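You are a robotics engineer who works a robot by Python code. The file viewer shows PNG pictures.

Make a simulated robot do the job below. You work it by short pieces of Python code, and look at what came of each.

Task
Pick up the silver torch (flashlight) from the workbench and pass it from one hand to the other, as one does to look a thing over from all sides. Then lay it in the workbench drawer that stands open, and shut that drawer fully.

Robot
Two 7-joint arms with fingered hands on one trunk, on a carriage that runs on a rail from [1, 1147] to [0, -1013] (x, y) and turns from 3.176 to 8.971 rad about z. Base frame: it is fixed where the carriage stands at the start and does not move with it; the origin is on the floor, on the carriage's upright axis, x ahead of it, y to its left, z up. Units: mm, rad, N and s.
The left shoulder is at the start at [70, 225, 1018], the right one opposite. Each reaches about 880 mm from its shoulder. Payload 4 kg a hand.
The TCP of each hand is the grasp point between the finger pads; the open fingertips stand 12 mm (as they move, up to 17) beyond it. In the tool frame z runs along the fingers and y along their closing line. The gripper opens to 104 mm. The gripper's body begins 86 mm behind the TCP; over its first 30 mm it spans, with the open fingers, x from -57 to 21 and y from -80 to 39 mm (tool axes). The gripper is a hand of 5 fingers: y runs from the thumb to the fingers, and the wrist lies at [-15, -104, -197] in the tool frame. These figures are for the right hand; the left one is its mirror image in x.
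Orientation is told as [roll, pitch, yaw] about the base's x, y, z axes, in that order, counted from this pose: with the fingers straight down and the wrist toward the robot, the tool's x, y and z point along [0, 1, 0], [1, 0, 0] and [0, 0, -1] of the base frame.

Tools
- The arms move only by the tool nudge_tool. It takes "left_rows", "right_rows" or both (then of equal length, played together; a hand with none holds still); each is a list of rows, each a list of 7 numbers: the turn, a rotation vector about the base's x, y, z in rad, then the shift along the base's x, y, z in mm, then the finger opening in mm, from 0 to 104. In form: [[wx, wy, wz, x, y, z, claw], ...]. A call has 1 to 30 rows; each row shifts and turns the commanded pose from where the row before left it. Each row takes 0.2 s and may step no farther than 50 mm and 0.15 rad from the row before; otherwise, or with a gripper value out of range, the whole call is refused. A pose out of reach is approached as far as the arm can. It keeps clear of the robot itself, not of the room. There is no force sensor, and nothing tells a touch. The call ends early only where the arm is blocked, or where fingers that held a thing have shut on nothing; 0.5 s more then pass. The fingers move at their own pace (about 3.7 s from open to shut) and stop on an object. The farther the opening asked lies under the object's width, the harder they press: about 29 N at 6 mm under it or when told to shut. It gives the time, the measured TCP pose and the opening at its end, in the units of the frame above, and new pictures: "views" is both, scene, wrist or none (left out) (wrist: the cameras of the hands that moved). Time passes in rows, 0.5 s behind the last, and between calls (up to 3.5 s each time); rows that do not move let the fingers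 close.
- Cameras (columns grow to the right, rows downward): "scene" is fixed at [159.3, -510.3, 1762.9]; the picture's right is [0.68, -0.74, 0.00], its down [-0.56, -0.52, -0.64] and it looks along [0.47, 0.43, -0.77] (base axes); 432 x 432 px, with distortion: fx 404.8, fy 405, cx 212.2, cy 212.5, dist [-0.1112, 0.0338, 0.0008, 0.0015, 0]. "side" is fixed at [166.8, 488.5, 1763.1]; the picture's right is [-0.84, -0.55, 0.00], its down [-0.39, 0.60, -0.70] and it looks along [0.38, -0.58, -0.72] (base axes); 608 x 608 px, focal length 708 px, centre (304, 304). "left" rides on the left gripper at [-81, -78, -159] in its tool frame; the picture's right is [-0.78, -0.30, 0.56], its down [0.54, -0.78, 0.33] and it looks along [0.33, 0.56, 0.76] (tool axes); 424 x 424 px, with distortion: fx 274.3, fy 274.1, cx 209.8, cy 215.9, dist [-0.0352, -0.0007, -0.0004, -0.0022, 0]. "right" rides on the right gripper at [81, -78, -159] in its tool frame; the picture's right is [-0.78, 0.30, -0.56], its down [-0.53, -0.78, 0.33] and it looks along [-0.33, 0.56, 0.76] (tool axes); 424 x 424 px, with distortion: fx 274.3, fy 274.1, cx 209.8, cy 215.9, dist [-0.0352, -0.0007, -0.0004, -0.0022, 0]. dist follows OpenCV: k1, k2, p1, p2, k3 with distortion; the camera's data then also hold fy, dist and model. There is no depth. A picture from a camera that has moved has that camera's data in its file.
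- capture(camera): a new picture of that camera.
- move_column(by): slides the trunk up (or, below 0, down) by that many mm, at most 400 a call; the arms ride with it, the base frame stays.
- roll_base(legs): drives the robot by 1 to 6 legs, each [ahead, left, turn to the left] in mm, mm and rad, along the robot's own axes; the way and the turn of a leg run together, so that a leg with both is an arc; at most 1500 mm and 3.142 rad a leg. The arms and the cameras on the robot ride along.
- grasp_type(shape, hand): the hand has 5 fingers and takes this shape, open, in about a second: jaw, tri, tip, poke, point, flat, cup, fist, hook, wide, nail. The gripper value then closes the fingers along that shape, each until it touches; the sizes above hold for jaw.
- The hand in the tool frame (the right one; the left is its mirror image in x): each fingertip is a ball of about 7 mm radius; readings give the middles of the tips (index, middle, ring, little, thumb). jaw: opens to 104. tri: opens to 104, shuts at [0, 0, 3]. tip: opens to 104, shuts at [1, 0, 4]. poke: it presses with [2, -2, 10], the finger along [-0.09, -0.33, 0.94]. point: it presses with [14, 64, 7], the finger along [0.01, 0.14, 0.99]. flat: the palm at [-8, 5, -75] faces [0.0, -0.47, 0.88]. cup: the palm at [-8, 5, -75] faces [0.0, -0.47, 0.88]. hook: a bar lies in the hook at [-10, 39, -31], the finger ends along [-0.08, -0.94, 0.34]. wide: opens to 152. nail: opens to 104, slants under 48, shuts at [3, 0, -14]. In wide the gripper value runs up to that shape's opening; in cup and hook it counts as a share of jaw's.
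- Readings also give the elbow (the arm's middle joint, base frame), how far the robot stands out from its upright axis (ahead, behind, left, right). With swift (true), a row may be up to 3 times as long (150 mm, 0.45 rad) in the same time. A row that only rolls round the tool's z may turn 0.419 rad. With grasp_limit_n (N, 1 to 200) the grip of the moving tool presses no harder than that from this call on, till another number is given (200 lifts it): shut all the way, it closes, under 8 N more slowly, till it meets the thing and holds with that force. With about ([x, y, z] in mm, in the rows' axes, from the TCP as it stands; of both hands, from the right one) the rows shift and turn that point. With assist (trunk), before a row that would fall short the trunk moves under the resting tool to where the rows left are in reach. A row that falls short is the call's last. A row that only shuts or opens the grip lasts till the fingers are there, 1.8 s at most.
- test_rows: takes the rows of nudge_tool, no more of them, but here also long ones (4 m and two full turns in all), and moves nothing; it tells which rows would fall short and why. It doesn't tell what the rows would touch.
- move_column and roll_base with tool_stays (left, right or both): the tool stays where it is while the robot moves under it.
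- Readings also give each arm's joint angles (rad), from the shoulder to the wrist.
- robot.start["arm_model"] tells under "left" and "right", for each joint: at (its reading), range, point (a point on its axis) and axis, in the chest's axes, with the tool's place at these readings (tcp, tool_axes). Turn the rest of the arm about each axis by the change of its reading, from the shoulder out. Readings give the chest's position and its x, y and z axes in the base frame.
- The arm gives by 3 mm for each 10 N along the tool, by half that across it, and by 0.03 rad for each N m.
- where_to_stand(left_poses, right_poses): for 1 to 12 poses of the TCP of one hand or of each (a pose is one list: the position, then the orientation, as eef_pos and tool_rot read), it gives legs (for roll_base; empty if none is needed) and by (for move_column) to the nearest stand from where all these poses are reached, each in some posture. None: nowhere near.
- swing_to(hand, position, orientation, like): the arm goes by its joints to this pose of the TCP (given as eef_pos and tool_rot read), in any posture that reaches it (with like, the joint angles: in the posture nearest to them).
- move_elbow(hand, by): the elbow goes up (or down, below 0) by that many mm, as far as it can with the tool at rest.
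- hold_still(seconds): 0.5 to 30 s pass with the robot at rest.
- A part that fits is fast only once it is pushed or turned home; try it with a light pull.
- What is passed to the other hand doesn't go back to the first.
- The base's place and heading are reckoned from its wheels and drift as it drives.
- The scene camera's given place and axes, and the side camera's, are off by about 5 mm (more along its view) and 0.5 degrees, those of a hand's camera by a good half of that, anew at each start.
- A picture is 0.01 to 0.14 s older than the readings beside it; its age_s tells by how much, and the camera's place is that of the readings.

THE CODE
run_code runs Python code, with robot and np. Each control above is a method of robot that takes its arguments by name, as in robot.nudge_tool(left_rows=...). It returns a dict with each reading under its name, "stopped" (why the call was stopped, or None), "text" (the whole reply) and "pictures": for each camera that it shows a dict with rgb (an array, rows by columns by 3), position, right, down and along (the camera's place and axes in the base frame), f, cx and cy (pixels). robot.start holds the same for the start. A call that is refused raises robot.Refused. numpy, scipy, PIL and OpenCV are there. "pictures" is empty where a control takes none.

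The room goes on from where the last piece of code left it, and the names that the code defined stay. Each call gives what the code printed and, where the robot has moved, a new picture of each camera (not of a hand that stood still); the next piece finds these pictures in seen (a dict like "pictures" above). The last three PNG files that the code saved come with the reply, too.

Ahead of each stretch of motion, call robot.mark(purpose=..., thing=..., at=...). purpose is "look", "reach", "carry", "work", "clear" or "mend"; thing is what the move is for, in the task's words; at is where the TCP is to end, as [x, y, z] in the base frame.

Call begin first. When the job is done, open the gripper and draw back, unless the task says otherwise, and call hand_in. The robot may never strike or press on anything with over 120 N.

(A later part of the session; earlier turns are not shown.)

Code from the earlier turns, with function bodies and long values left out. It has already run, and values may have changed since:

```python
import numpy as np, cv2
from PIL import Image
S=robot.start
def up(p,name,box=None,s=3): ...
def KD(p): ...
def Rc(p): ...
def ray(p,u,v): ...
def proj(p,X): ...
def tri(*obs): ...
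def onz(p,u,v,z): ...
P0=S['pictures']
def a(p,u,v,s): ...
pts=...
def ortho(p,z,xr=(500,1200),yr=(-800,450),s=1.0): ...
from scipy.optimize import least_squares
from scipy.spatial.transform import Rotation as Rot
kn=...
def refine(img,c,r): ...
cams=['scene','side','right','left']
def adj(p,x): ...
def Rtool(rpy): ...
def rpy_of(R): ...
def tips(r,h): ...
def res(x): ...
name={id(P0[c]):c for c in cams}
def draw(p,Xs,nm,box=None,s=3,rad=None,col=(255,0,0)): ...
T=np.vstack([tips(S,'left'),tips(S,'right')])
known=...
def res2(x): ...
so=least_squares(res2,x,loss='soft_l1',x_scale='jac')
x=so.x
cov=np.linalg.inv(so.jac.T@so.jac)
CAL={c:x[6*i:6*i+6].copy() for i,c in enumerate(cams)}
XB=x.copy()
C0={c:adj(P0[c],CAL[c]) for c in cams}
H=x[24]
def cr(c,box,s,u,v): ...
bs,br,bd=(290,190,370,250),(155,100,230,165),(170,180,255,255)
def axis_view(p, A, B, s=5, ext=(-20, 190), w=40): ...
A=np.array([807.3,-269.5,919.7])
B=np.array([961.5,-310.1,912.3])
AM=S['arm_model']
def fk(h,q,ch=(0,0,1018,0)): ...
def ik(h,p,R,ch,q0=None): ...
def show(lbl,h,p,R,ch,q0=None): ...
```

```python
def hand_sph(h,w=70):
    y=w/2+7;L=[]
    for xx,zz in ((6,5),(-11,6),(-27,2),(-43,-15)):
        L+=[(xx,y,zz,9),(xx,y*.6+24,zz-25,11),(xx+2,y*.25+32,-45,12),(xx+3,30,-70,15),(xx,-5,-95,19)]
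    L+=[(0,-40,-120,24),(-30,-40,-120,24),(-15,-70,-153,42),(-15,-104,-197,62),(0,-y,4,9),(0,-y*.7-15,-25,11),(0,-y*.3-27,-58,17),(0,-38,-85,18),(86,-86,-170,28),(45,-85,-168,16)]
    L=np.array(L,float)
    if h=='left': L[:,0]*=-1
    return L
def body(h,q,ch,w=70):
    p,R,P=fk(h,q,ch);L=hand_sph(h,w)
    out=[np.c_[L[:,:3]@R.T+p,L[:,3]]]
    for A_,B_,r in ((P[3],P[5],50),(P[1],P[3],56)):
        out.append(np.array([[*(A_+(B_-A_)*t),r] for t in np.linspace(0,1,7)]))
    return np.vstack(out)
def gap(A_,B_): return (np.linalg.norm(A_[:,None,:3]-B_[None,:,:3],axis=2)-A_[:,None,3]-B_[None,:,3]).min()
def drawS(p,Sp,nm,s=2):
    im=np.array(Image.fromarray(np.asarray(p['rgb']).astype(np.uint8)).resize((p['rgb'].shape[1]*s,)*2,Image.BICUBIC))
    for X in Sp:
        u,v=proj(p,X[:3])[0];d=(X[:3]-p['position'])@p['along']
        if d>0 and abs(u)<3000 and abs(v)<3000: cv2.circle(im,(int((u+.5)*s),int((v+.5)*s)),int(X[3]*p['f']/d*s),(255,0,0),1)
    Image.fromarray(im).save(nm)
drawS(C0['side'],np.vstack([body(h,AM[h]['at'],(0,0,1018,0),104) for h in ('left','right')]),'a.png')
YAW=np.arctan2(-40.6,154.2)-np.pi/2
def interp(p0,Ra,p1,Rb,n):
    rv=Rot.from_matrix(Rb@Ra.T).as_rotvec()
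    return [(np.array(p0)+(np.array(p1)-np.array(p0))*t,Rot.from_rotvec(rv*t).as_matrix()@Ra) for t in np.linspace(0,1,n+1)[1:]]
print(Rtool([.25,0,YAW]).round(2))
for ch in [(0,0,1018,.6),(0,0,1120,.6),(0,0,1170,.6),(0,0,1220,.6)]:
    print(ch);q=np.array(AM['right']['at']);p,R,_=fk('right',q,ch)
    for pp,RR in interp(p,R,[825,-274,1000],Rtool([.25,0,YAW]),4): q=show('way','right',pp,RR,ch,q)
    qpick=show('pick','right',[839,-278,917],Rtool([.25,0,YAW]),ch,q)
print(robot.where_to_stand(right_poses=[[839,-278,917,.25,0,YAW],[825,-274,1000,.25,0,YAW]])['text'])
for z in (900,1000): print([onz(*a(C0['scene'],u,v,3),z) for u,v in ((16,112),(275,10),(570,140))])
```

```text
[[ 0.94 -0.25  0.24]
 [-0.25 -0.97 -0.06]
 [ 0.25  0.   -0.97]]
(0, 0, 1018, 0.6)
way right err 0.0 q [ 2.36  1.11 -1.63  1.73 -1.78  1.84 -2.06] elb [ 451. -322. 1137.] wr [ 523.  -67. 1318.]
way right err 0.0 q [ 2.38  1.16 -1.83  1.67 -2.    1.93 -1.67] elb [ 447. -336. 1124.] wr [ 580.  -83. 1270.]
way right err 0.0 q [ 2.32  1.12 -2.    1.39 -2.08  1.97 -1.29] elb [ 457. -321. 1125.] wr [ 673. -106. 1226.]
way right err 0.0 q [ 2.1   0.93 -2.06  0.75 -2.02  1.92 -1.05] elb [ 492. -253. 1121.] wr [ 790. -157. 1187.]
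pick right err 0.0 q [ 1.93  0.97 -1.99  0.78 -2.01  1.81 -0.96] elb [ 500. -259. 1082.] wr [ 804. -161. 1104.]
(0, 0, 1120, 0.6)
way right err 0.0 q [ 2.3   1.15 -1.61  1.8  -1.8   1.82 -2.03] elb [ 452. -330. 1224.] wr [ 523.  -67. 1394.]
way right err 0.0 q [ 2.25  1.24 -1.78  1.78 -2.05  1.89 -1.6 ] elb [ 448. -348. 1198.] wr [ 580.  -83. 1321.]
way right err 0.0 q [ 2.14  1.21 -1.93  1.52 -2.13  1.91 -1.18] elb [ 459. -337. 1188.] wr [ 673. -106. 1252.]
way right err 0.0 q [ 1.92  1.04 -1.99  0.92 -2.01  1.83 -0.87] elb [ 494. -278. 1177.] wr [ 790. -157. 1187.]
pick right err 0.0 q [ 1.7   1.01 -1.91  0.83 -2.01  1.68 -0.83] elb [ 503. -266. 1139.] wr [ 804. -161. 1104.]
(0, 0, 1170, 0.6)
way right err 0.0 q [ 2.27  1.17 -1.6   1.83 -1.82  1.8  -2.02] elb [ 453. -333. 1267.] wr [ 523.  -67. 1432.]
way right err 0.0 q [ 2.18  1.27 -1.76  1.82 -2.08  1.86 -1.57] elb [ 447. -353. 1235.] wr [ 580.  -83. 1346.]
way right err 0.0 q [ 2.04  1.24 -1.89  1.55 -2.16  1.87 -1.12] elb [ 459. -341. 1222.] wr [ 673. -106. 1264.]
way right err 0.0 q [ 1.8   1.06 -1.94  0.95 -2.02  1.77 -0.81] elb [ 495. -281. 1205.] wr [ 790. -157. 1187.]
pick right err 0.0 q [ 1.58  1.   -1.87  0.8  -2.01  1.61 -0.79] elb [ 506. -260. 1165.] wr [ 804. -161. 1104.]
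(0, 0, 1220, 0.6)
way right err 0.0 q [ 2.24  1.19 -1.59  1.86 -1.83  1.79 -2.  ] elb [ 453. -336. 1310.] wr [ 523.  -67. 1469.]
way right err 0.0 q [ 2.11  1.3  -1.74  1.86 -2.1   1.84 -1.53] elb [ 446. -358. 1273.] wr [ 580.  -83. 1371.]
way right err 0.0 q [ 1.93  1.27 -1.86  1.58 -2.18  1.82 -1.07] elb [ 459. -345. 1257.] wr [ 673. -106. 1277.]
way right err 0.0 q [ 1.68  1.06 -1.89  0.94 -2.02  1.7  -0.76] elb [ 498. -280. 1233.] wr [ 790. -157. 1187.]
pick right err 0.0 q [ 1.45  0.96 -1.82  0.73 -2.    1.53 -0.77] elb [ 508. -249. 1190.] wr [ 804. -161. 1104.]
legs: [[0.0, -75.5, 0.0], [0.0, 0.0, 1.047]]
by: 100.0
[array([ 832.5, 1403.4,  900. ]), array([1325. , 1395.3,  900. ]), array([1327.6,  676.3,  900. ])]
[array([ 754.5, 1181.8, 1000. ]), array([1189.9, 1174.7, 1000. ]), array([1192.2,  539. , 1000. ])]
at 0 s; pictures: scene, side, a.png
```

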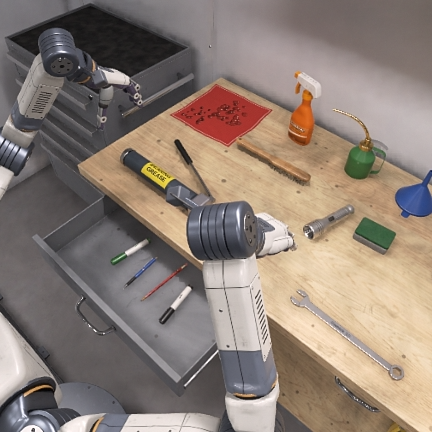

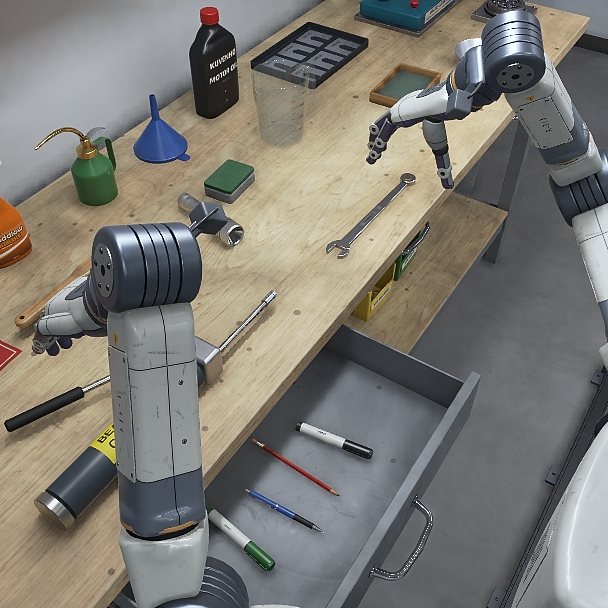

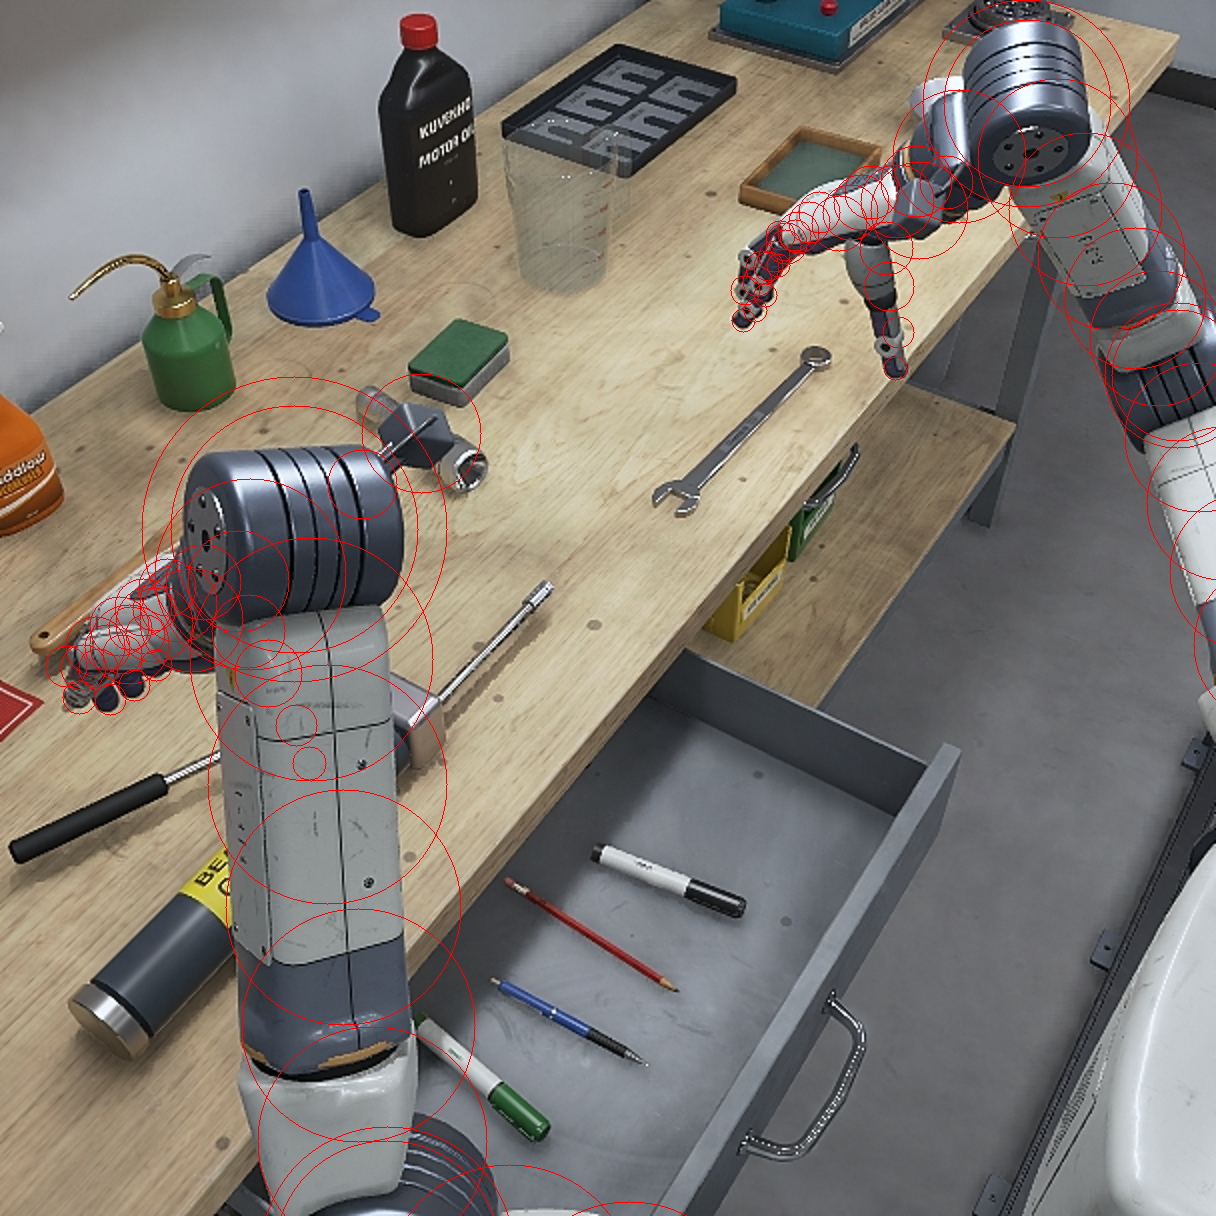

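```python
def unit(v): v=np.array(v,float);return v/np.linalg.norm(v)
def Rgr(u,roll,t):
    u=unit(u);n=unit(np.array([0,0,1.])-u[2]*u);n=Rot.from_rotvec(u*roll).apply(n)
    X=u*np.cos(t)+n*np.sin(t);Z=u*np.sin(t)-n*np.cos(t);return np.c_[X,np.cross(Z,X),Z]
def marg(h,q):
    rg=np.array(AM[h]['range']);return np.minimum(q-rg[:,0],rg[:,1]-q).min()
ch=(2,-4,1170,.62)
qpick,_=ik('right',np.array([839,-278,917.]),Rtool([.25,0,YAW]),ch,[1.58,1,-1.87,.8,-2,1.6,-.8])
qplace=show('place','left',[470,230,760],Rtool([0,0,-1.57]),ch,[.97,.46,-1.23,1.3,1.66,-1.24,-1.28])
q=show('push0','left',[290,230,795],Rtool([0,-.9,0]),ch,qplace)
show('push1','left',[605,230,795],Rtool([0,-1.1,0]),ch,q)
out=[]
import itertools,time
t0=time.time()
for pr in ([470,100,1000],[520,150,1000]):
  for al in (1.0,1.3,1.57,1.9):
    u=np.array([np.cos(al),np.sin(al),0]);pr=np.array(pr,float)
    Rs={fr:ik('right',pr,Rgr(u,fr,.28),ch,qpick) for fr in (-1.2,-.9,-.6,-.3,0,.3,.6)}
    Ls={fl:ik('left',pr+78*u,Rgr(u,fl,0),ch) for fl in (-1.2,-.9,-.6,-.3,0,.3,.6)}
    for fr,fl in itertools.product(Rs,Ls):
        (qr,er),(ql,el)=Rs[fr],Ls[fl]
        if er>1 or el>1: continue
        g=gap(body('right',qr,ch),body('left',ql,ch))
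        if g>30 and min(marg('right',qr),marg('left',ql))>.25: print(pr,al,fr,fl,round(g),qr.round(2),ql.round(2))
print(time.time()-t0)
```

```text
.6   2.21 -1.6   1.44 -0.98] [ 1.26  0.29 -1.28  1.91  0.76 -1.09  0.72]
[ 470.  100. 1000.] 1.3 0.6 0 38 [ 1.73  1.11 -1.6   2.21 -1.6   1.44 -0.98] [ 1.49  0.18 -1.4   1.7   1.13 -1.21  0.65]
[ 470.  100. 1000.] 1.57 0.6 -1.2 53 [ 1.7   1.11 -1.58  2.15 -1.55  1.41 -1.31] [ 0.64  0.36 -1.31  2.05 -0.99 -0.81  1.5 ]
[ 470.  100. 1000.] 1.57 0.6 -0.9 54 [ 1.7   1.11 -1.58  2.15 -1.55  1.41 -1.31] [ 0.71  0.32 -1.22  2.15 -0.39 -0.98  1.05]
[ 470.  100. 1000.] 1.57 0.6 -0.6 54 [ 1.7   1.11 -1.58  2.15 -1.55  1.41 -1.31] [ 1.    0.29 -1.28  2.14  0.09 -1.25  1.04]
[ 470.  100. 1000.] 1.57 0.6 -0.3 54 [ 1.7   1.11 -1.58  2.15 -1.55  1.41 -1.31] [ 1.37  0.27 -1.42  2.02  0.58 -1.31  1.15]
[ 470.  100. 1000.] 1.57 0.6 0 38 [ 1.7   1.11 -1.58  2.15 -1.55  1.41 -1.31] [ 1.57  0.19 -1.49  1.81  1.04 -1.31  1.06]
[ 470.  100. 1000.] 1.9 0.6 -1.2 53 [ 1.68  1.08 -1.57  2.06 -1.48  1.4  -1.7 ] [ 0.53  0.2  -1.38  2.06 -1.15 -1.21  1.3 ]
[ 470.  100. 1000.] 1.9 0.6 -0.9 54 [ 1.68  1.08 -1.57  2.06 -1.48  1.4  -1.7 ] [ 0.55  0.11 -1.26  2.16 -0.73 -1.36  0.99]
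[ 470.  100. 1000.] 1.9 0.6 -0.6 54 [ 1.68  1.08 -1.57  2.06 -1.48  1.4  -1.7 ] [ 0.75  0.05 -1.2   2.17 -0.31 -1.66  0.94]
[ 470.  100. 1000.] 1.9 0.6 -0.3 54 [ 1.68  1.08 -1.57  2.06 -1.48  1.4  -1.7 ] [ 1.63  0.14 -1.66  2.07  0.64 -1.57  1.69]
[ 470.  100. 1000.] 1.9 0.6 0 38 [ 1.68  1.08 -1.57  2.06 -1.48  1.4  -1.7 ] [ 1.72  0.13 -1.62  1.89  1.05 -1.44  1.53]
[ 520.  150. 1000.] 1.0 -0.3 -1.2 54 [ 2.15  0.3  -2.26  2.11 -1.85  1.72 -0.23] [ 0.51  0.03 -0.53  1.49  1.84 -0.6  -1.35]
[ 520.  150. 1000.] 1.0 -0.3 -0.9 38 [ 2.15  0.3  -2.26  2.11 -1.85  1.72 -0.23] [ 0.79  0.25 -0.86  1.59  1.44 -0.47 -0.63]
[ 520.  150. 1000.] 1.0 0 -1.2 54 [ 2.06  0.57 -2.07  2.11 -1.85  1.65 -0.38] [ 0.51  0.03 -0.53  1.49  1.84 -0.6  -1.35]
[ 520.  150. 1000.] 1.0 0 -0.9 54 [ 2.06  0.57 -2.07  2.11 -1.85  1.65 -0.38] [ 0.79  0.25 -0.86  1.59  1.44 -0.47 -0.63]
[ 520.  150. 1000.] 1.0 0 -0.6 38 [ 2.06  0.57 -2.07  2.11 -1.85  1.65 -0.38] [ 1.03  0.28 -1.03  1.58  1.22 -0.67 -0.2 ]
[ 520.  150. 1000.] 1.0 0.3 -1.2 54 [ 1.92  0.79 -1.86  2.08 -1.78  1.56 -0.55] [ 0.51  0.03 -0.53  1.49  1.84 -0.6  -1.35]
[ 520.  150. 1000.] 1.0 0.3 -0.9 54 [ 1.92  0.79 -1.86  2.08 -1.78  1.56 -0.55] [ 0.79  0.25 -0.86  1.59  1.44 -0.47 -0.63]
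[ 520.  150. 1000.] 1.0 0.3 -0.6 54 [ 1.92  0.79 -1.86  2.08 -1.78  1.56 -0.55] [ 1.03  0.28 -1.03  1.58  1.22 -0.67 -0.2 ]
[ 520.  150. 1000.] 1.0 0.3 -0.3 38 [ 1.92  0.79 -1.86  2.08 -1.78  1.56 -0.55] [ 1.24  0.2  -1.14  1.46  1.25 -0.93 -0.07]
[ 520.  150. 1000.] 1.0 0.6 -1.2 53 [ 1.76  0.94 -1.67  2.02 -1.64  1.44 -0.71] [ 0.51  0.03 -0.53  1.49  1.84 -0.6  -1.35]
[ 520.  150. 1000.] 1.0 0.6 -0.9 54 [ 1.76  0.94 -1.67  2.02 -1.64  1.44 -0.71] [ 0.79  0.25 -0.86  1.59  1.44 -0.47 -0.63]
[ 520.  150. 1000.] 1.0 0.6 -0.6 54 [ 1.76  0.94 -1.67  2.02 -1.64  1.44 -0.71] [ 1.03  0.28 -1.03  1.58  1.22 -0.67 -0.2 ]
[ 520.  150. 1000.] 1.0 0.6 -0.3 54 [ 1.76  0.94 -1.67  2.02 -1.64  1.44 -0.71] [ 1.24  0.2  -1.14  1.46  1.25 -0.93 -0.07]
[ 520.  150. 1000.] 1.0 0.6 0 38 [ 1.76  0.94 -1.67  2.02 -1.64  1.44 -0.71] [ 1.43  0.07 -1.27  1.25  1.39 -1.15 -0.06]
[ 520.  150. 1000.] 1.3 -0.3 -1.2 54 [ 2.09  0.5  -2.2   2.26 -2.16  1.7  -0.45] [ 0.51  0.23 -0.82  1.75  0.43 -0.06  0.12]
[ 520.  150. 1000.] 1.3 -0.3 -0.9 38 [ 2.09  0.5  -2.2   2.26 -2.16  1.7  -0.45] [ 0.74  0.33 -0.97  1.84  0.3  -0.45  0.5 ]
[ 520.  150. 1000.] 1.3 0 -1.2 54 [ 1.96  0.74 -1.95  2.21 -2.05  1.59 -0.69] [ 0.51  0.23 -0.82  1.75  0.43 -0.06  0.12]
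[ 520.  150. 1000.] 1.3 0 -0.9 54 [ 1.96  0.74 -1.95  2.21 -2.05  1.59 -0.69] [ 0.74  0.33 -0.97  1.84  0.3  -0.45  0.5 ]
[ 520.  150. 1000.] 1.3 0 -0.6 38 [ 1.96  0.74 -1.95  2.21 -2.05  1.59 -0.69] [ 1.01  0.34 -1.1   1.82  0.57 -0.77  0.52]
[ 520.  150. 1000.] 1.3 0.3 -1.2 54 [ 1.84  0.88 -1.76  2.1  -1.84  1.49 -0.89] [ 0.51  0.23 -0.82  1.75  0.43 -0.06  0.12]
[ 520.  150. 1000.] 1.3 0.3 -0.9 54 [ 1.84  0.88 -1.76  2.1  -1.84  1.49 -0.89] [ 0.74  0.33 -0.97  1.84  0.3  -0.45  0.5 ]
[ 520.  150. 1000.] 1.3 0.3 -0.6 54 [ 1.84  0.88 -1.76  2.1  -1.84  1.49 -0.89] [ 1.01  0.34 -1.1   1.82  0.57 -0.77  0.52]
[ 520.  150. 1000.] 1.3 0.3 -0.3 38 [ 1.84  0.88 -1.76  2.1  -1.84  1.49 -0.89] [ 1.25  0.28 -1.21  1.69  0.87 -1.    0.49]
[ 520.  150. 1000.] 1.3 0.6 -1.2 53 [ 1.72  0.96 -1.63  1.96 -1.6   1.41 -1.08] [ 0.51  0.23 -0.82  1.75  0.43 -0.06  0.12]
[ 520.  150. 1000.] 1.3 0.6 -0.9 54 [ 1.72  0.96 -1.63  1.96 -1.6   1.41 -1.08] [ 0.74  0.33 -0.97  1.84  0.3  -0.45  0.5 ]
[ 520.  150. 1000.] 1.3 0.6 -0.6 54 [ 1.72  0.96 -1.63  1.96 -1.6   1.41 -1.08] [ 1.01  0.34 -1.1   1.82  0.57 -0.77  0.52]
[ 520.  150. 1000.] 1.3 0.6 -0.3 54 [ 1.72  0.96 -1.63  1.96 -1.6   1.41 -1.08] [ 1.25  0.28 -1.21  1.69  0.87 -1.    0.49]
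[ 520.  150. 1000.] 1.3 0.6 0 38 [ 1.72  0.96 -1.63  1.96 -1.6   1.41 -1.08] [ 1.45  0.16 -1.33  1.46  1.18 -1.18  0.41]
[ 520.  150. 1000.] 1.57 0 -1.2 54 [ 1.83  0.88 -1.81  2.25 -2.16  1.5  -1.01] [ 0.64  0.35 -1.15  1.89 -0.97 -0.61  1.56]
[ 520.  150. 1000.] 1.57 0 -0.9 54 [ 1.83  0.88 -1.81  2.25 -2.16  1.5  -1.01] [ 0.75  0.33 -1.11  1.98 -0.27 -0.8   1.02]
[ 520.  150. 1000.] 1.57 0 -0.6 38 [ 1.83  0.88 -1.81  2.25 -2.16  1.5  -1.01] [ 1.02  0.32 -1.19  1.96  0.19 -1.06  0.93]
[ 520.  150. 1000.] 1.57 0.3 -1.2 54 [ 1.76  0.94 -1.68  2.09 -1.85  1.41 -1.22] [ 0.64  0.35 -1.15  1.89 -0.97 -0.61  1.56]
[ 520.  150. 1000.] 1.57 0.3 -0.9 54 [ 1.76  0.94 -1.68  2.09 -1.85  1.41 -1.22] [ 0.75  0.33 -1.11  1.98 -0.27 -0.8   1.02]
[ 520.  150. 1000.] 1.57 0.3 -0.6 54 [ 1.76  0.94 -1.68  2.09 -1.85  1.41 -1.22] [ 1.02  0.32 -1.19  1.96  0.19 -1.06  0.93]
[ 520.  150. 1000.] 1.57 0.3 -0.3 38 [ 1.76  0.94 -1.68  2.09 -1.85  1.41 -1.22] [ 1.3   0.28 -1.31  1.83  0.63 -1.19  0.93]
[ 520.  150. 1000.] 1.57 0.6 -1.2 53 [ 1.7   0.95 -1.61  1.89 -1.54  1.39 -1.41] [ 0.64  0.35 -1.15  1.89 -0.97 -0.61  1.56]
[ 520.  150. 1000.] 1.57 0.6 -0.9 54 [ 1.7   0.95 -1.61  1.89 -1.54  1.39 -1.41] [ 0.75  0.33 -1.11  1.98 -0.27 -0.8   1.02]
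[ 520.  150. 1000.] 1.57 0.6 -0.6 54 [ 1.7   0.95 -1.61  1.89 -1.54  1.39 -1.41] [ 1.02  0.32 -1.19  1.96  0.19 -1.06  0.93]
[ 520.  150. 1000.] 1.57 0.6 -0.3 54 [ 1.7   0.95 -1.61  1.89 -1.54  1.39 -1.41] [ 1.3   0.28 -1.31  1.83  0.63 -1.19  0.93]
[ 520.  150. 1000.] 1.57 0.6 0 38 [ 1.7   0.95 -1.61  1.89 -1.54  1.39 -1.41] [ 1.51  0.19 -1.41  1.6   1.05 -1.26  0.82]
[ 520.  150. 1000.] 1.9 0 -1.2 54 [ 1.66  1.03 -1.62  2.25 -2.17  1.31 -1.44] [ 0.68  0.25 -1.33  1.94 -1.03 -1.14  1.43]
[ 520.  150. 1000.] 1.9 0 -0.9 54 [ 1.66  1.03 -1.62  2.25 -2.17  1.31 -1.44] [ 0.73  0.2  -1.23  2.04 -0.57 -1.28  1.13]
[ 520.  150. 1000.] 1.9 0 -0.6 38 [ 1.66  1.03 -1.62  2.25 -2.17  1.31 -1.44] [ 1.02  0.2  -1.29  2.03 -0.07 -1.51  1.17]
[ 520.  150. 1000.] 1.9 0 0.6 40 [ 1.66  1.03 -1.62  2.25 -2.17  1.31 -1.44] [ 1.68 -0.06 -1.58  1.07  1.64 -1.58  0.83]
[ 520.  150. 1000.] 1.9 0.3 -1.2 54 [ 1.69  0.98 -1.59  2.04 -1.78  1.31 -1.63] [ 0.68  0.25 -1.33  1.94 -1.03 -1.14  1.43]
[ 520.  150. 1000.] 1.9 0.3 -0.9 54 [ 1.69  0.98 -1.59  2.04 -1.78  1.31 -1.63] [ 0.73  0.2  -1.23  2.04 -0.57 -1.28  1.13]
[ 520.  150. 1000.] 1.9 0.3 -0.6 54 [ 1.69  0.98 -1.59  2.04 -1.78  1.31 -1.63] [ 1.02  0.2  -1.29  2.03 -0.07 -1.51  1.17]
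[ 520.  150. 1000.] 1.9 0.3 -0.3 38 [ 1.69  0.98 -1.59  2.04 -1.78  1.31 -1.63] [ 1.48  0.22 -1.52  1.91  0.57 -1.47  1.43]
[ 520.  150. 1000.] 1.9 0.6 -1.2 53 [ 1.68  0.91 -1.59  1.8  -1.46  1.39 -1.8 ] [ 0.68  0.25 -1.33  1.94 -1.03 -1.14  1.43]
[ 520.  150. 1000.] 1.9 0.6 -0.9 54 [ 1.68  0.91 -1.59  1.8  -1.46  1.39 -1.8 ] [ 0.73  0.2  -1.23  2.04 -0.57 -1.28  1.13]
[ 520.  150. 1000.] 1.9 0.6 -0.6 54 [ 1.68  0.91 -1.59  1.8  -1.46  1.39 -1.8 ] [ 1.02  0.2  -1.29  2.03 -0.07 -1.51  1.17]
[ 520.  150. 1000.] 1.9 0.6 -0.3 54 [ 1.68  0.91 -1.59  1.8  -1.46  1.39 -1.8 ] [ 1.48  0.22 -1.52  1.91  0.57 -1.47  1.43]
[ 520.  150. 1000.] 1.9 0.6 0 38 [ 1.68  0.91 -1.59  1.8  -1.46  1.39 -1.8 ] [ 1.63  0.17 -1.55  1.71  1.01 -1.4   1.3 ]
5.097961902618408
at 0 s; pictures: none, as the robot has not moved
```

```python
robot.mark(purpose='reach',thing='silver torch',at=[839,-278,917])
r=robot.move_column(by=150,tool_stays='both');print(r['stopped'],r['chest position'])
if r['stopped'] is None:
    r=robot.roll_base(legs=[[0,0,0.62]])
print(r['text']);ST=r
```

```text
None [0.0, 0.0, 1166.6]
time_s: 5.1
left_eef_pos: [391.7, 497.3, 1175.8]
left_tool_rot: [0.0, 0.0, 0.597]
left_grip_width: 103.5
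left_shape: jaw
left_fingertips: [[-6.0, 57.5, 3.0], [11.5, 59.3, 4.0], [27.5, 59.2, -0.1], [43.3, 56.8, -18.8], [0.1, -58.8, 1.9]]
left_joint angles: [1.485, 0.579, -0.784, 1.653, 0.974, -1.89, 0.731]
left_elbow: [74.3, 532.4, 1157.7]
right_eef_pos: [578.6, 31.5, 1170.4]
right_tool_rot: [0.0, 0.0, 0.6]
right_grip_width: 103.8
right_shape: jaw
right_fingertips: [[5.6, 58.9, 2.9], [-10.6, 59.4, 4.1], [-27.1, 59.1, -0.8], [-43.8, 56.9, -19.3], [0.0, -58.2, 2.0]]
right_joint angles: [1.621, 1.124, -0.958, 2.005, -1.768, 1.73, -2.354]
right_elbow: [484.1, -304.1, 1188.1]
trunk travel left (down, up): [-663.0, 277.0]
robot x, y, heading: [-1.8, -1.1, 0.592]
stands out: [875.0, 799.0, 1201.0, 1089.0]
chest position: [0.9, -0.8, 1167.8]
chest axes: [[0.8264, 0.563, 0.0001], [-0.563, 0.8264, 0.0006], [0.0003, -0.0005, 1.0]]
at 5 s; pictures: scene, right, left, side
```

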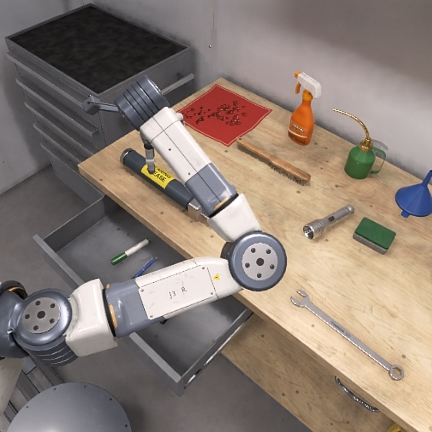

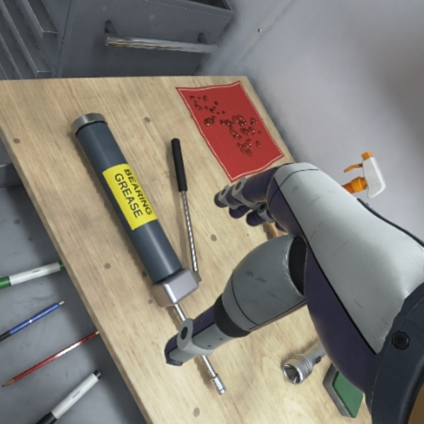

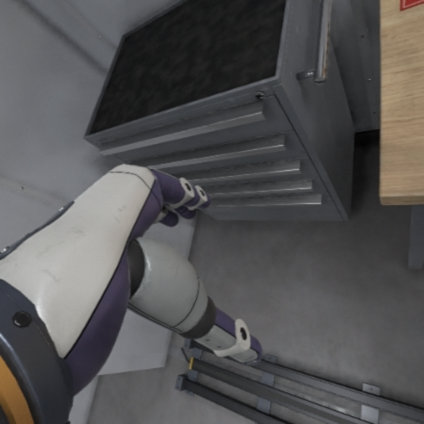

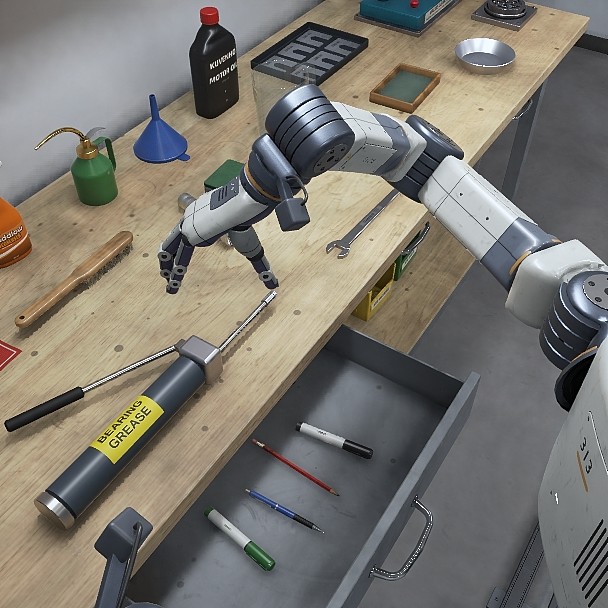

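```python
P1=dict(seen);ST1=ST
KN=np.c_[XB[25:25+2*len(kn)].reshape(-1,2),np.full(len(kn),H)]
def cal(c,P=None): return adj((P or seen)[c],CAL[c])
def knots(p,nm=None,idx=None):
    o=ortho(p,H);im=o.copy();outp={}
    for i,X in enumerate(KN):
        c,r_=int(round(450-X[1])),int(round(1200-X[0]))
        cv2.circle(im,(c,r_),12,(255,0,0),1);cv2.putText(im,str(i),(c+12,r_),0,.5,(255,0,0),1)
        if o[r_,c].sum()>0 and (idx is None or i in idx):
            c2,r2=refine(o,c,r_);c2,r2=refine(o,int(round(c2)),int(round(r2)))
            Y=np.array([1200-r2,450-c2,H]);outp[i]=proj(p,Y)[0];print(i,X[:2].round(),(Y-X)[:2].round(1))
    if nm: Image.fromarray(im).save(nm)
    return outp
k1=knots(cal('right'),'a.png')
def pose(h,r=None):
    r=r or ST;return np.array(r[h+'_eef_pos'],float),Rtool(r[h+'_tool_rot'])
def torows(p0,Ra,poses,ws):
    rows=[];ws=np.broadcast_to(ws,len(poses))
    for (p,R),w in zip(poses,ws):
        rows.append([*map(float,Rot.from_matrix(R@Ra.T).as_rotvec()),*map(float,p-p0),float(w)]);p0,Ra=p,R
    return rows
def ease(n,k=3):
    v=np.minimum(np.minimum(np.arange(1,n+1),np.arange(n,0,-1))/k,1);return np.cumsum(v)/v.sum()
def bez(ctrl,t):
    c=[np.array(x,float) for x in ctrl]
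    while len(c)>1: c=[(1-t)*a_+t*b_ for a_,b_ in zip(c,c[1:])]
    return c[0]
def path(ctrl,Ra,Rb,n,k=3,rt=(0,1)):
    rv=Rot.from_matrix(Rb@Ra.T).as_rotvec()
    return [(bez(ctrl,t),Rot.from_rotvec(rv*np.clip((t-rt[0])/(rt[1]-rt[0]),0,1)).as_matrix()@Ra) for t in ease(n,k)]
def mx(rows): r=np.array(rows);return np.linalg.norm(r[:,:3],axis=1).max().round(3),np.linalg.norm(r[:,3:6],axis=1).max().round(1)
U=unit(B-A);Rg=Rtool([.25,0,YAW]);G=A+33*U;G[2]=918
p0,Ra=pose('right');pre=G-70*Rg[:,2]
ps=path([p0,pre-150*Rg[:,2]+[-30,30,0],pre],Ra,Rg,20)
rows=torows(p0,Ra,ps,np.linspace(100,75,20));print(mx(rows),G,pre)
print(robot.test_rows(right_rows=rows+[[0,0,0,*(G-pre),75]])['text'])
```

```text
0 [815.  33.] [-1.6 -1.3]
1 [ 929. -158.] [13.5  0.5]
2 [919. 114.] [ 7.1 -5.2]
3 [808. 311.] [-2.9 -1.1]
4 [603.  77.] [-1.5 -1.1]
5 [568. 307.] [-1.8 -1.8]
8 [1028. -229.] [6.7 7. ]
9 [1062. -155.] [-11.6   9.5]
10 [1102. -151.] [12.   5.8]
11 [ 835. -314.] [-2.1  2.5]
12 [ 619. -188.] [-1.  -1.7]
13 [638. -80.] [-10.2  -0.7]
14 [1029. -345.] [-6.  -3.8]
15 [1151.  -78.] [10.7 -4.4]
(np.float64(0.135), np.float64(33.6)) [ 839.17807771 -277.89332007  918.        ] [ 822.43057572 -273.4837962   985.82386952]
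every row is in reach
right fingertips at the last pose, as now bent (base frame): [[831.0, -335.0, 917.0], [815.0, -332.0, 912.0], [798.0, -327.0, 911.0], [780.0, -320.0, 926.0], [855.0, -220.0, 916.0]]
at 5 s; pictures: scene, side, a.png
```

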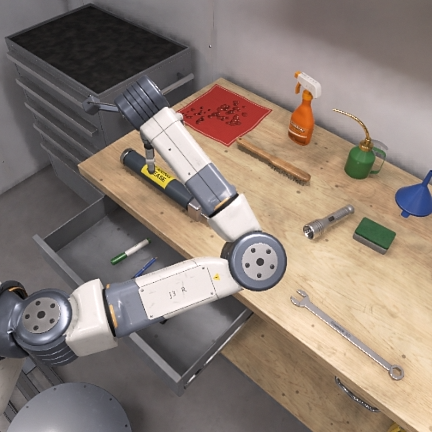

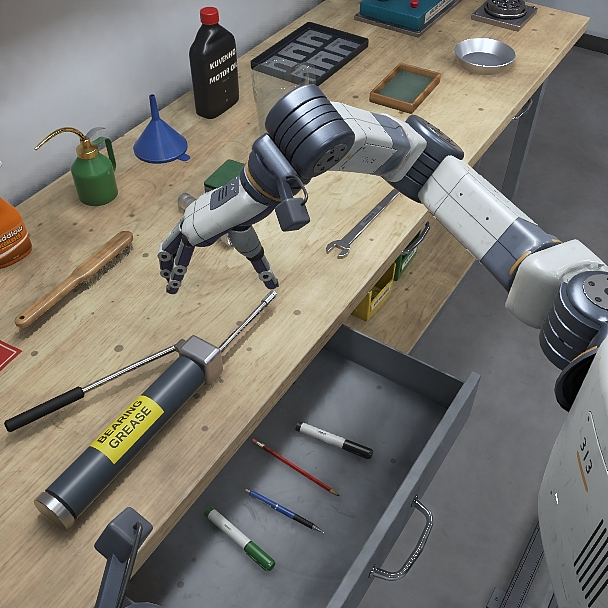

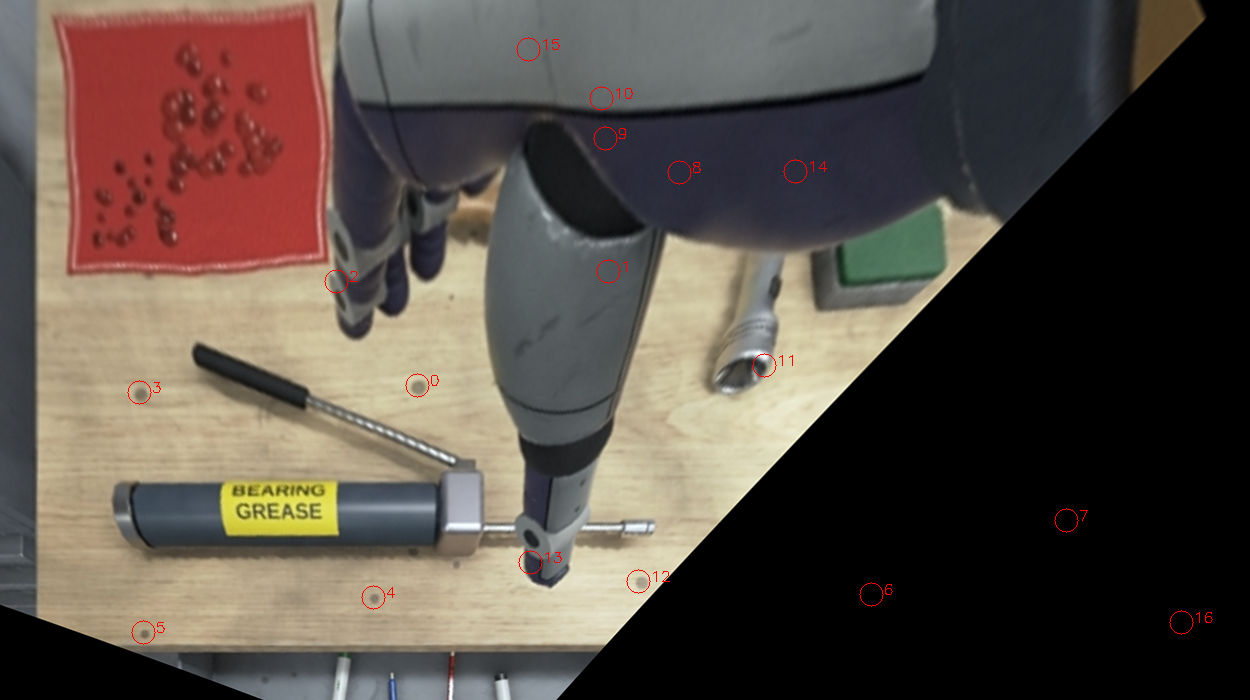

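```python
robot.mark(purpose='reach',thing='silver torch',at=G.round().tolist())
ST=robot.nudge_tool(right_rows=rows);print(ST['stopped']);print(ST['text'])
CMD={'right':ps[-1],'left':pose('left')}
```

```text
None
time_s: 9.5
left_eef_pos: [392.0, 497.8, 1176.6]
left_tool_rot: [0.0, 0.0, 0.599]
left_grip_width: 103.5
left_shape: jaw
left_fingertips: [[-6.0, 57.5, 3.0], [11.5, 59.3, 4.0], [27.5, 59.2, -0.1], [43.3, 56.8, -18.8], [0.1, -58.8, 1.9]]
left_joint angles: [1.494, 0.576, -0.784, 1.646, 0.976, -1.894, 0.728]
left_elbow: [78.7, 534.4, 1156.6]
right_eef_pos: [822.2, -272.5, 984.5]
right_tool_rot: [0.251, -0.003, -1.827]
right_grip_width: 76.9
right_shape: jaw
right_fingertips: [[5.7, 44.3, 4.5], [-10.5, 44.5, 3.7], [-27.0, 45.9, 0.1], [-42.0, 47.1, -13.5], [0.0, -44.7, 2.8]]
right_joint angles: [1.426, 1.066, -1.281, 0.963, -2.384, 1.906, -0.901]
right_elbow: [496.4, -280.7, 1147.3]
right joints allow a turn about the tool's z of: [0.524, -2.094]
trunk travel left (down, up): [-663.0, 277.0]
robot x, y, heading: [-1.8, -1.1, 0.592]
stands out: [875.0, 799.0, 1200.0, 1089.0]
chest position: [0.0, -0.9, 1164.6]
chest axes: [[0.8261, 0.5635, 0.0], [-0.5635, 0.8261, 0.0], [0.0, 0.0, 1.0]]
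at 10 s; pictures: scene, right, side
```

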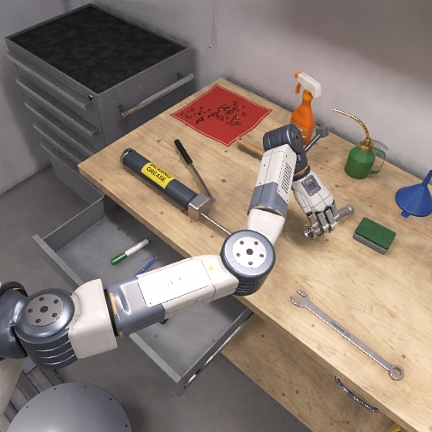

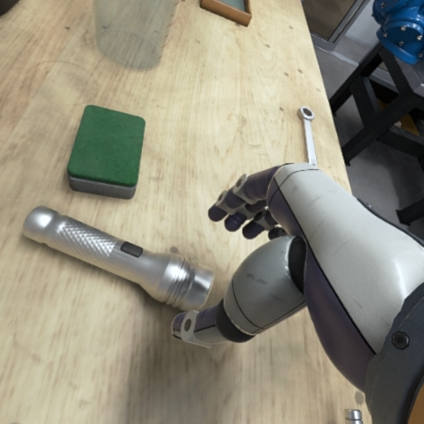

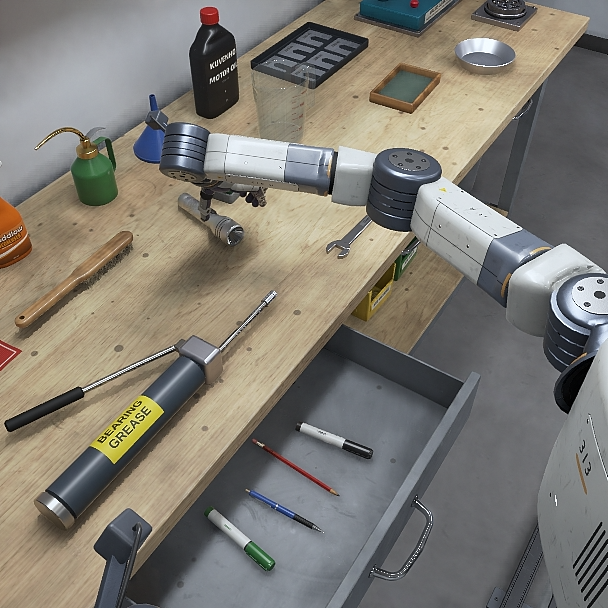

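```python
P2=dict(seen);ST2=ST
k2=knots(cal('right'),'b.png',idx=[7,11,14,12])
Image.fromarray(np.vstack([axis_view(cal('right'),A,B),axis_view(cal('side'),A,B)])).save('a.png')
up(seen['right'],'c.png',(10,170,260,350),5)
```

```text
7 [ 680. -616.] [-2.4  3.4]
11 [ 835. -314.] [-3.9  2. ]
12 [ 619. -188.] [-2.8  2.9]
at 10 s; pictures: b.png, a.png, c.png
```

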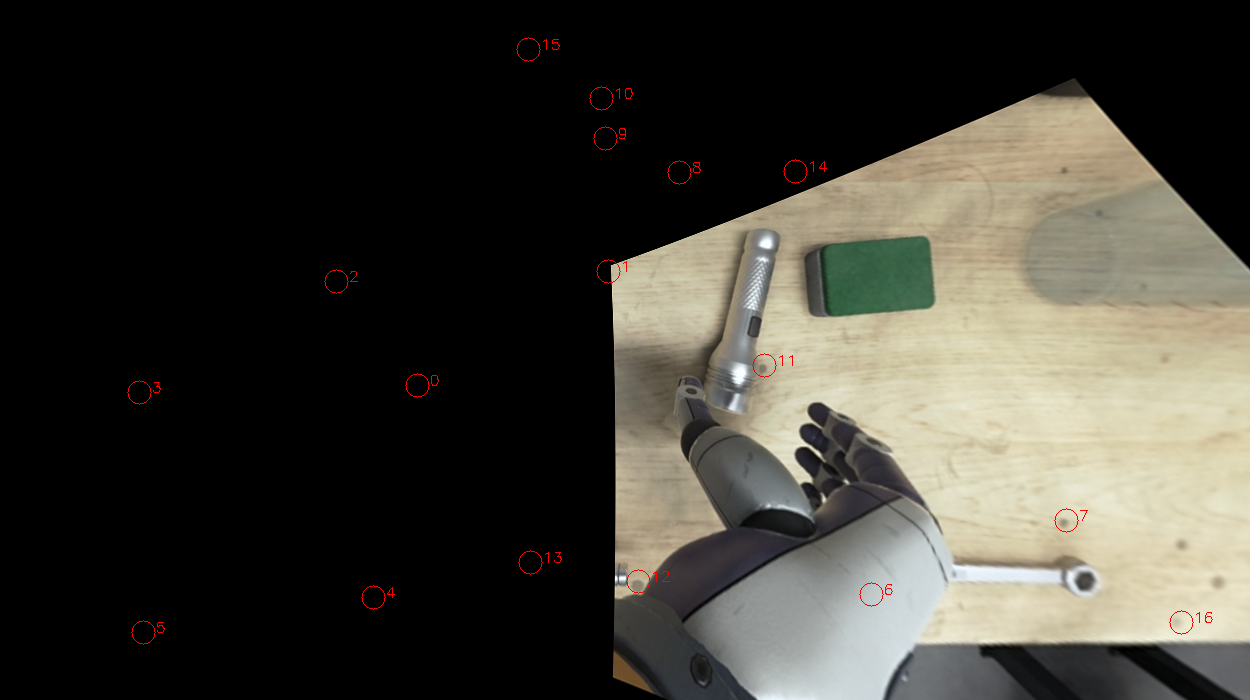

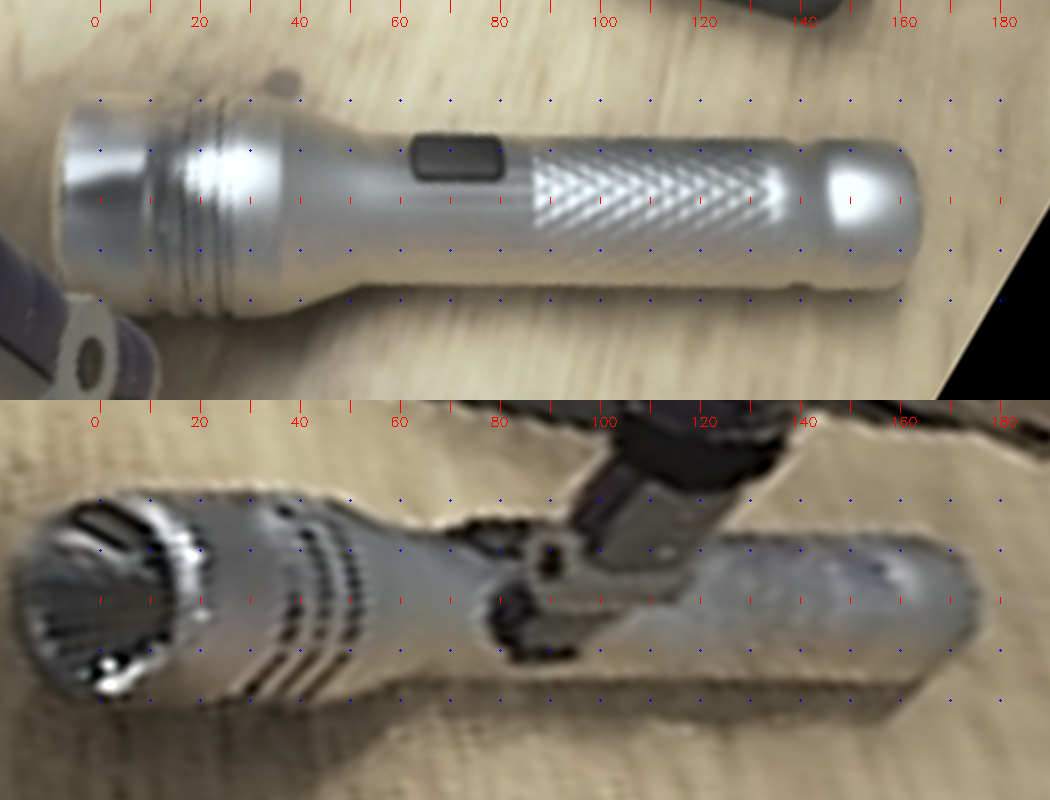

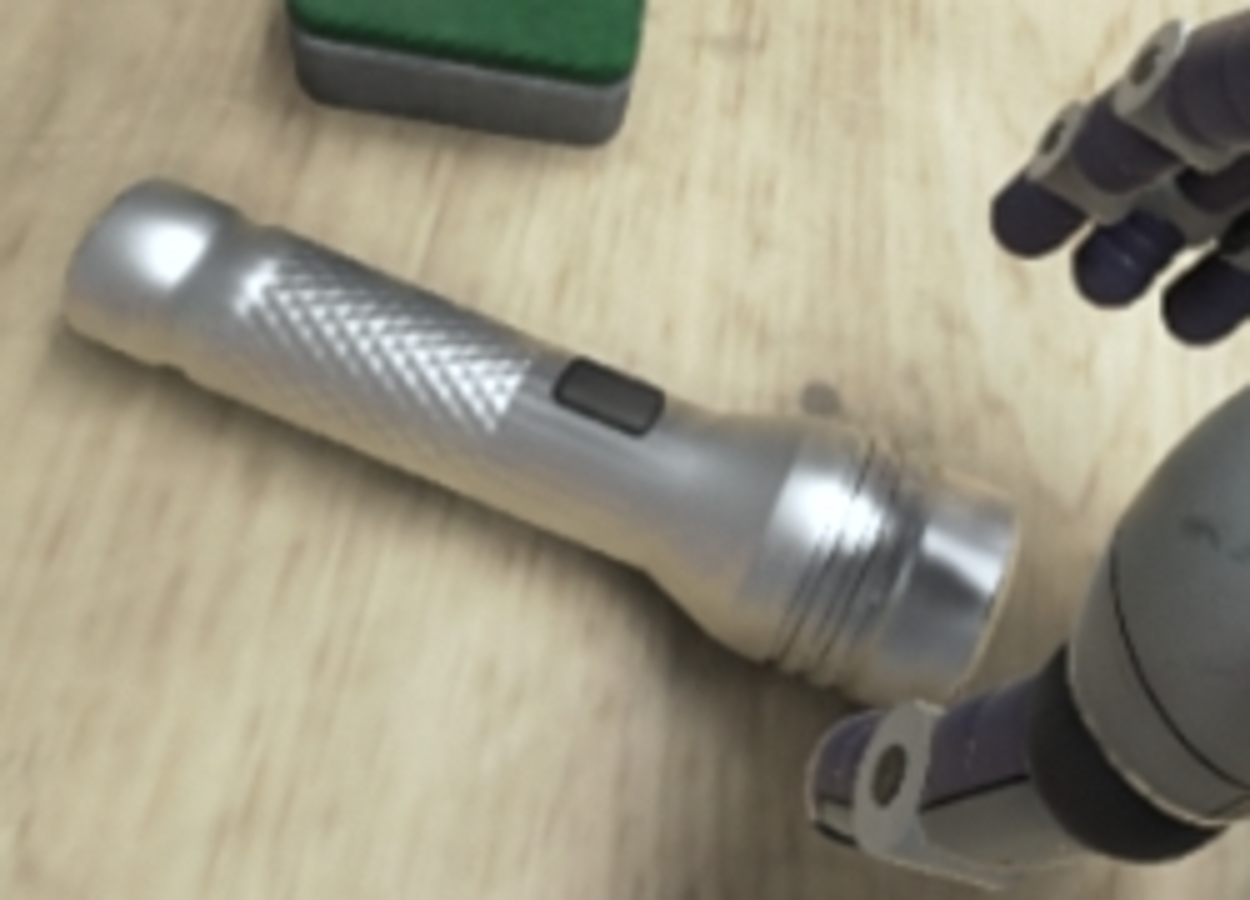

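```python
G=A+28.5*U+2.0*np.array([.255,.967,0]);G[2]=918
p0,Ra=CMD['right'];ps=path([p0,G],Ra,Rg,5,k=2)
rows=torows(p0,Ra,ps,[75,75,72,69,66])
ST=robot.nudge_tool(right_rows=rows,views='wrist');CMD['right']=ps[-1]
print(G,ST['stopped'],ST['right_eef_pos'],ST['right_tool_rot'],ST['right_grip_width'])
up(ST['pictures']['right'],'a.png',None,2)
if ST['stopped'] is None and np.linalg.norm(np.array(ST['right_eef_pos'])-G)<4:
    ST=robot.nudge_tool(right_rows=[[0,0,0,0,0,0,0]])
    print(ST['text'])
```

```text
[ 835.34106711 -274.81477642  918.        ] None [834.8, -272.8, 918.3] [0.25, -0.002, -1.827] 67.3
time_s: 13.6
left_eef_pos: [392.2, 497.8, 1176.5]
left_tool_rot: [0.0, 0.0, 0.599]
left_grip_width: 103.5
left_shape: jaw
left_fingertips: [[-6.0, 57.5, 3.0], [11.5, 59.3, 4.0], [27.5, 59.2, -0.1], [43.3, 56.8, -18.8], [0.1, -58.8, 1.9]]
left_joint angles: [1.494, 0.578, -0.784, 1.648, 0.976, -1.894, 0.728]
left_elbow: [78.7, 534.4, 1156.6]
right_eef_pos: [834.9, -273.2, 918.1]
right_tool_rot: [0.25, -0.002, -1.827]
right_grip_width: 29.0
right_shape: jaw
right_fingertips: [[6.3, 24.4, 4.1], [-10.7, 21.8, 4.0], [-27.3, 18.6, 0.3], [-42.7, 19.2, -11.5], [1.4, -25.9, 2.8]]
right_joint angles: [1.319, 1.011, -1.293, 0.845, -2.363, 1.763, -0.862]
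right_elbow: [499.8, -267.2, 1116.7]
right joints allow a turn about the tool's z of: [0.349, -2.094]
trunk travel left (down, up): [-663.0, 277.0]
robot x, y, heading: [-1.8, -1.1, 0.592]
stands out: [875.0, 799.0, 1200.0, 1089.0]
chest position: [0.2, -1.0, 1164.6]
chest axes: [[0.8261, 0.5635, -0.0001], [-0.5635, 0.8261, 0.0002], [0.0002, -0.0001, 1.0]]
at 14 s; pictures: scene, right, side, a.png
```

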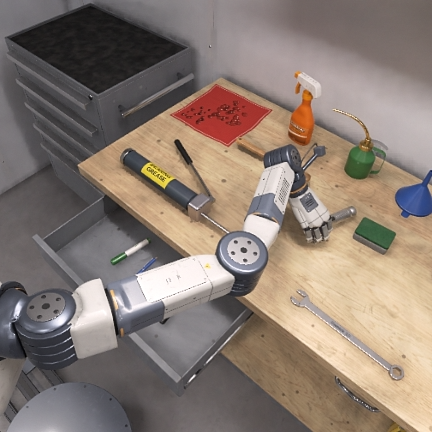

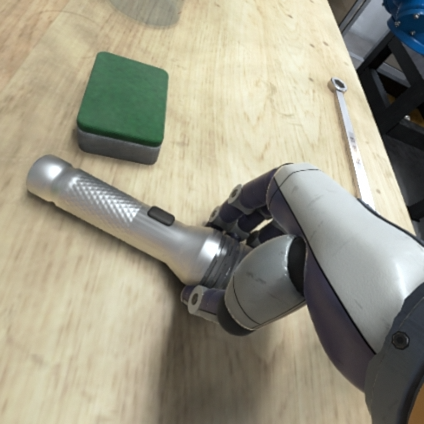

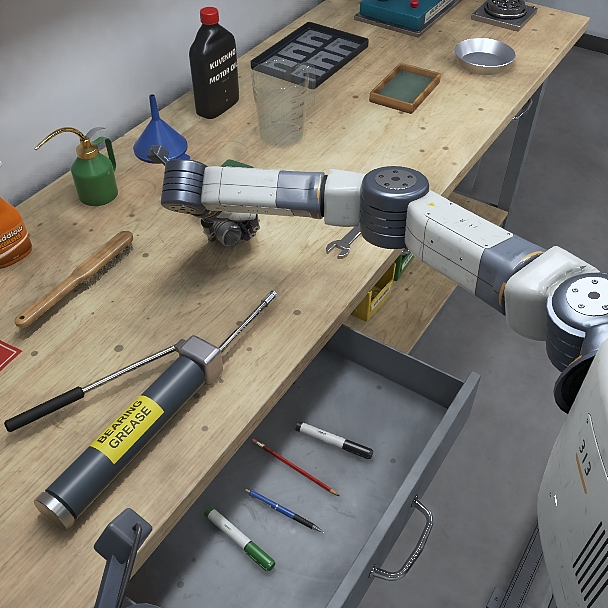

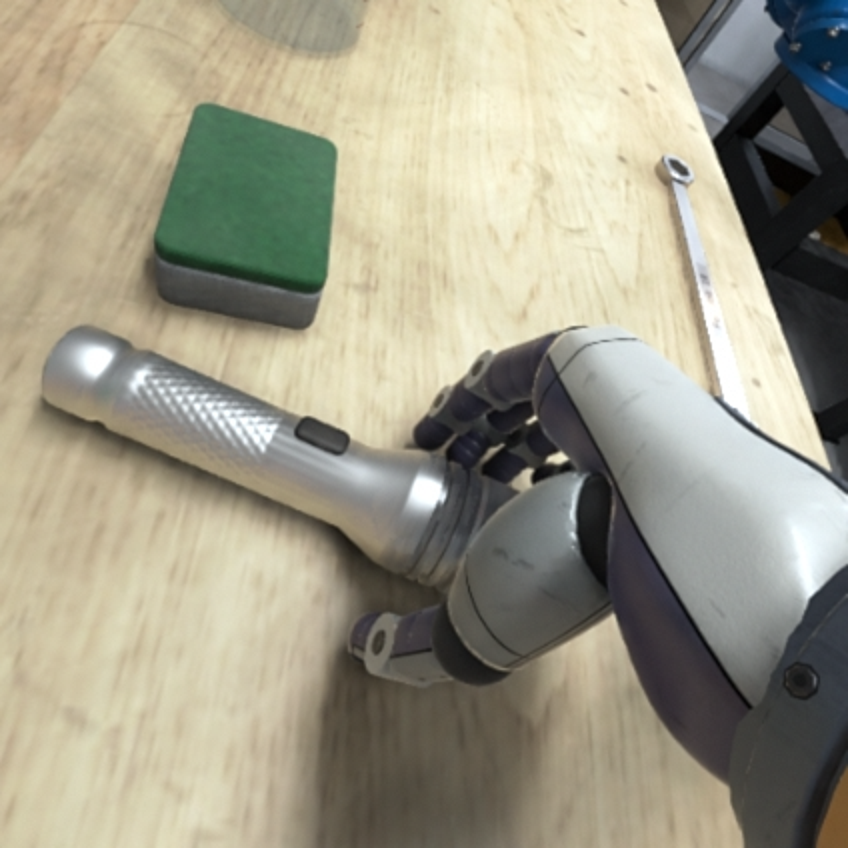

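```python
P3=dict(seen);ST3=ST
up(seen['right'],'a.png',(10,130,310,350),4)
up(seen['side'],'b.png',(185,195,275,270),10)
Image.fromarray(np.vstack([axis_view(cal('right',P2),A,B),axis_view(cal('right'),A,B),axis_view(cal('side'),A,B)])).save('c.png')
```

```text
at 14 s; pictures: a.png, b.png, c.png
```

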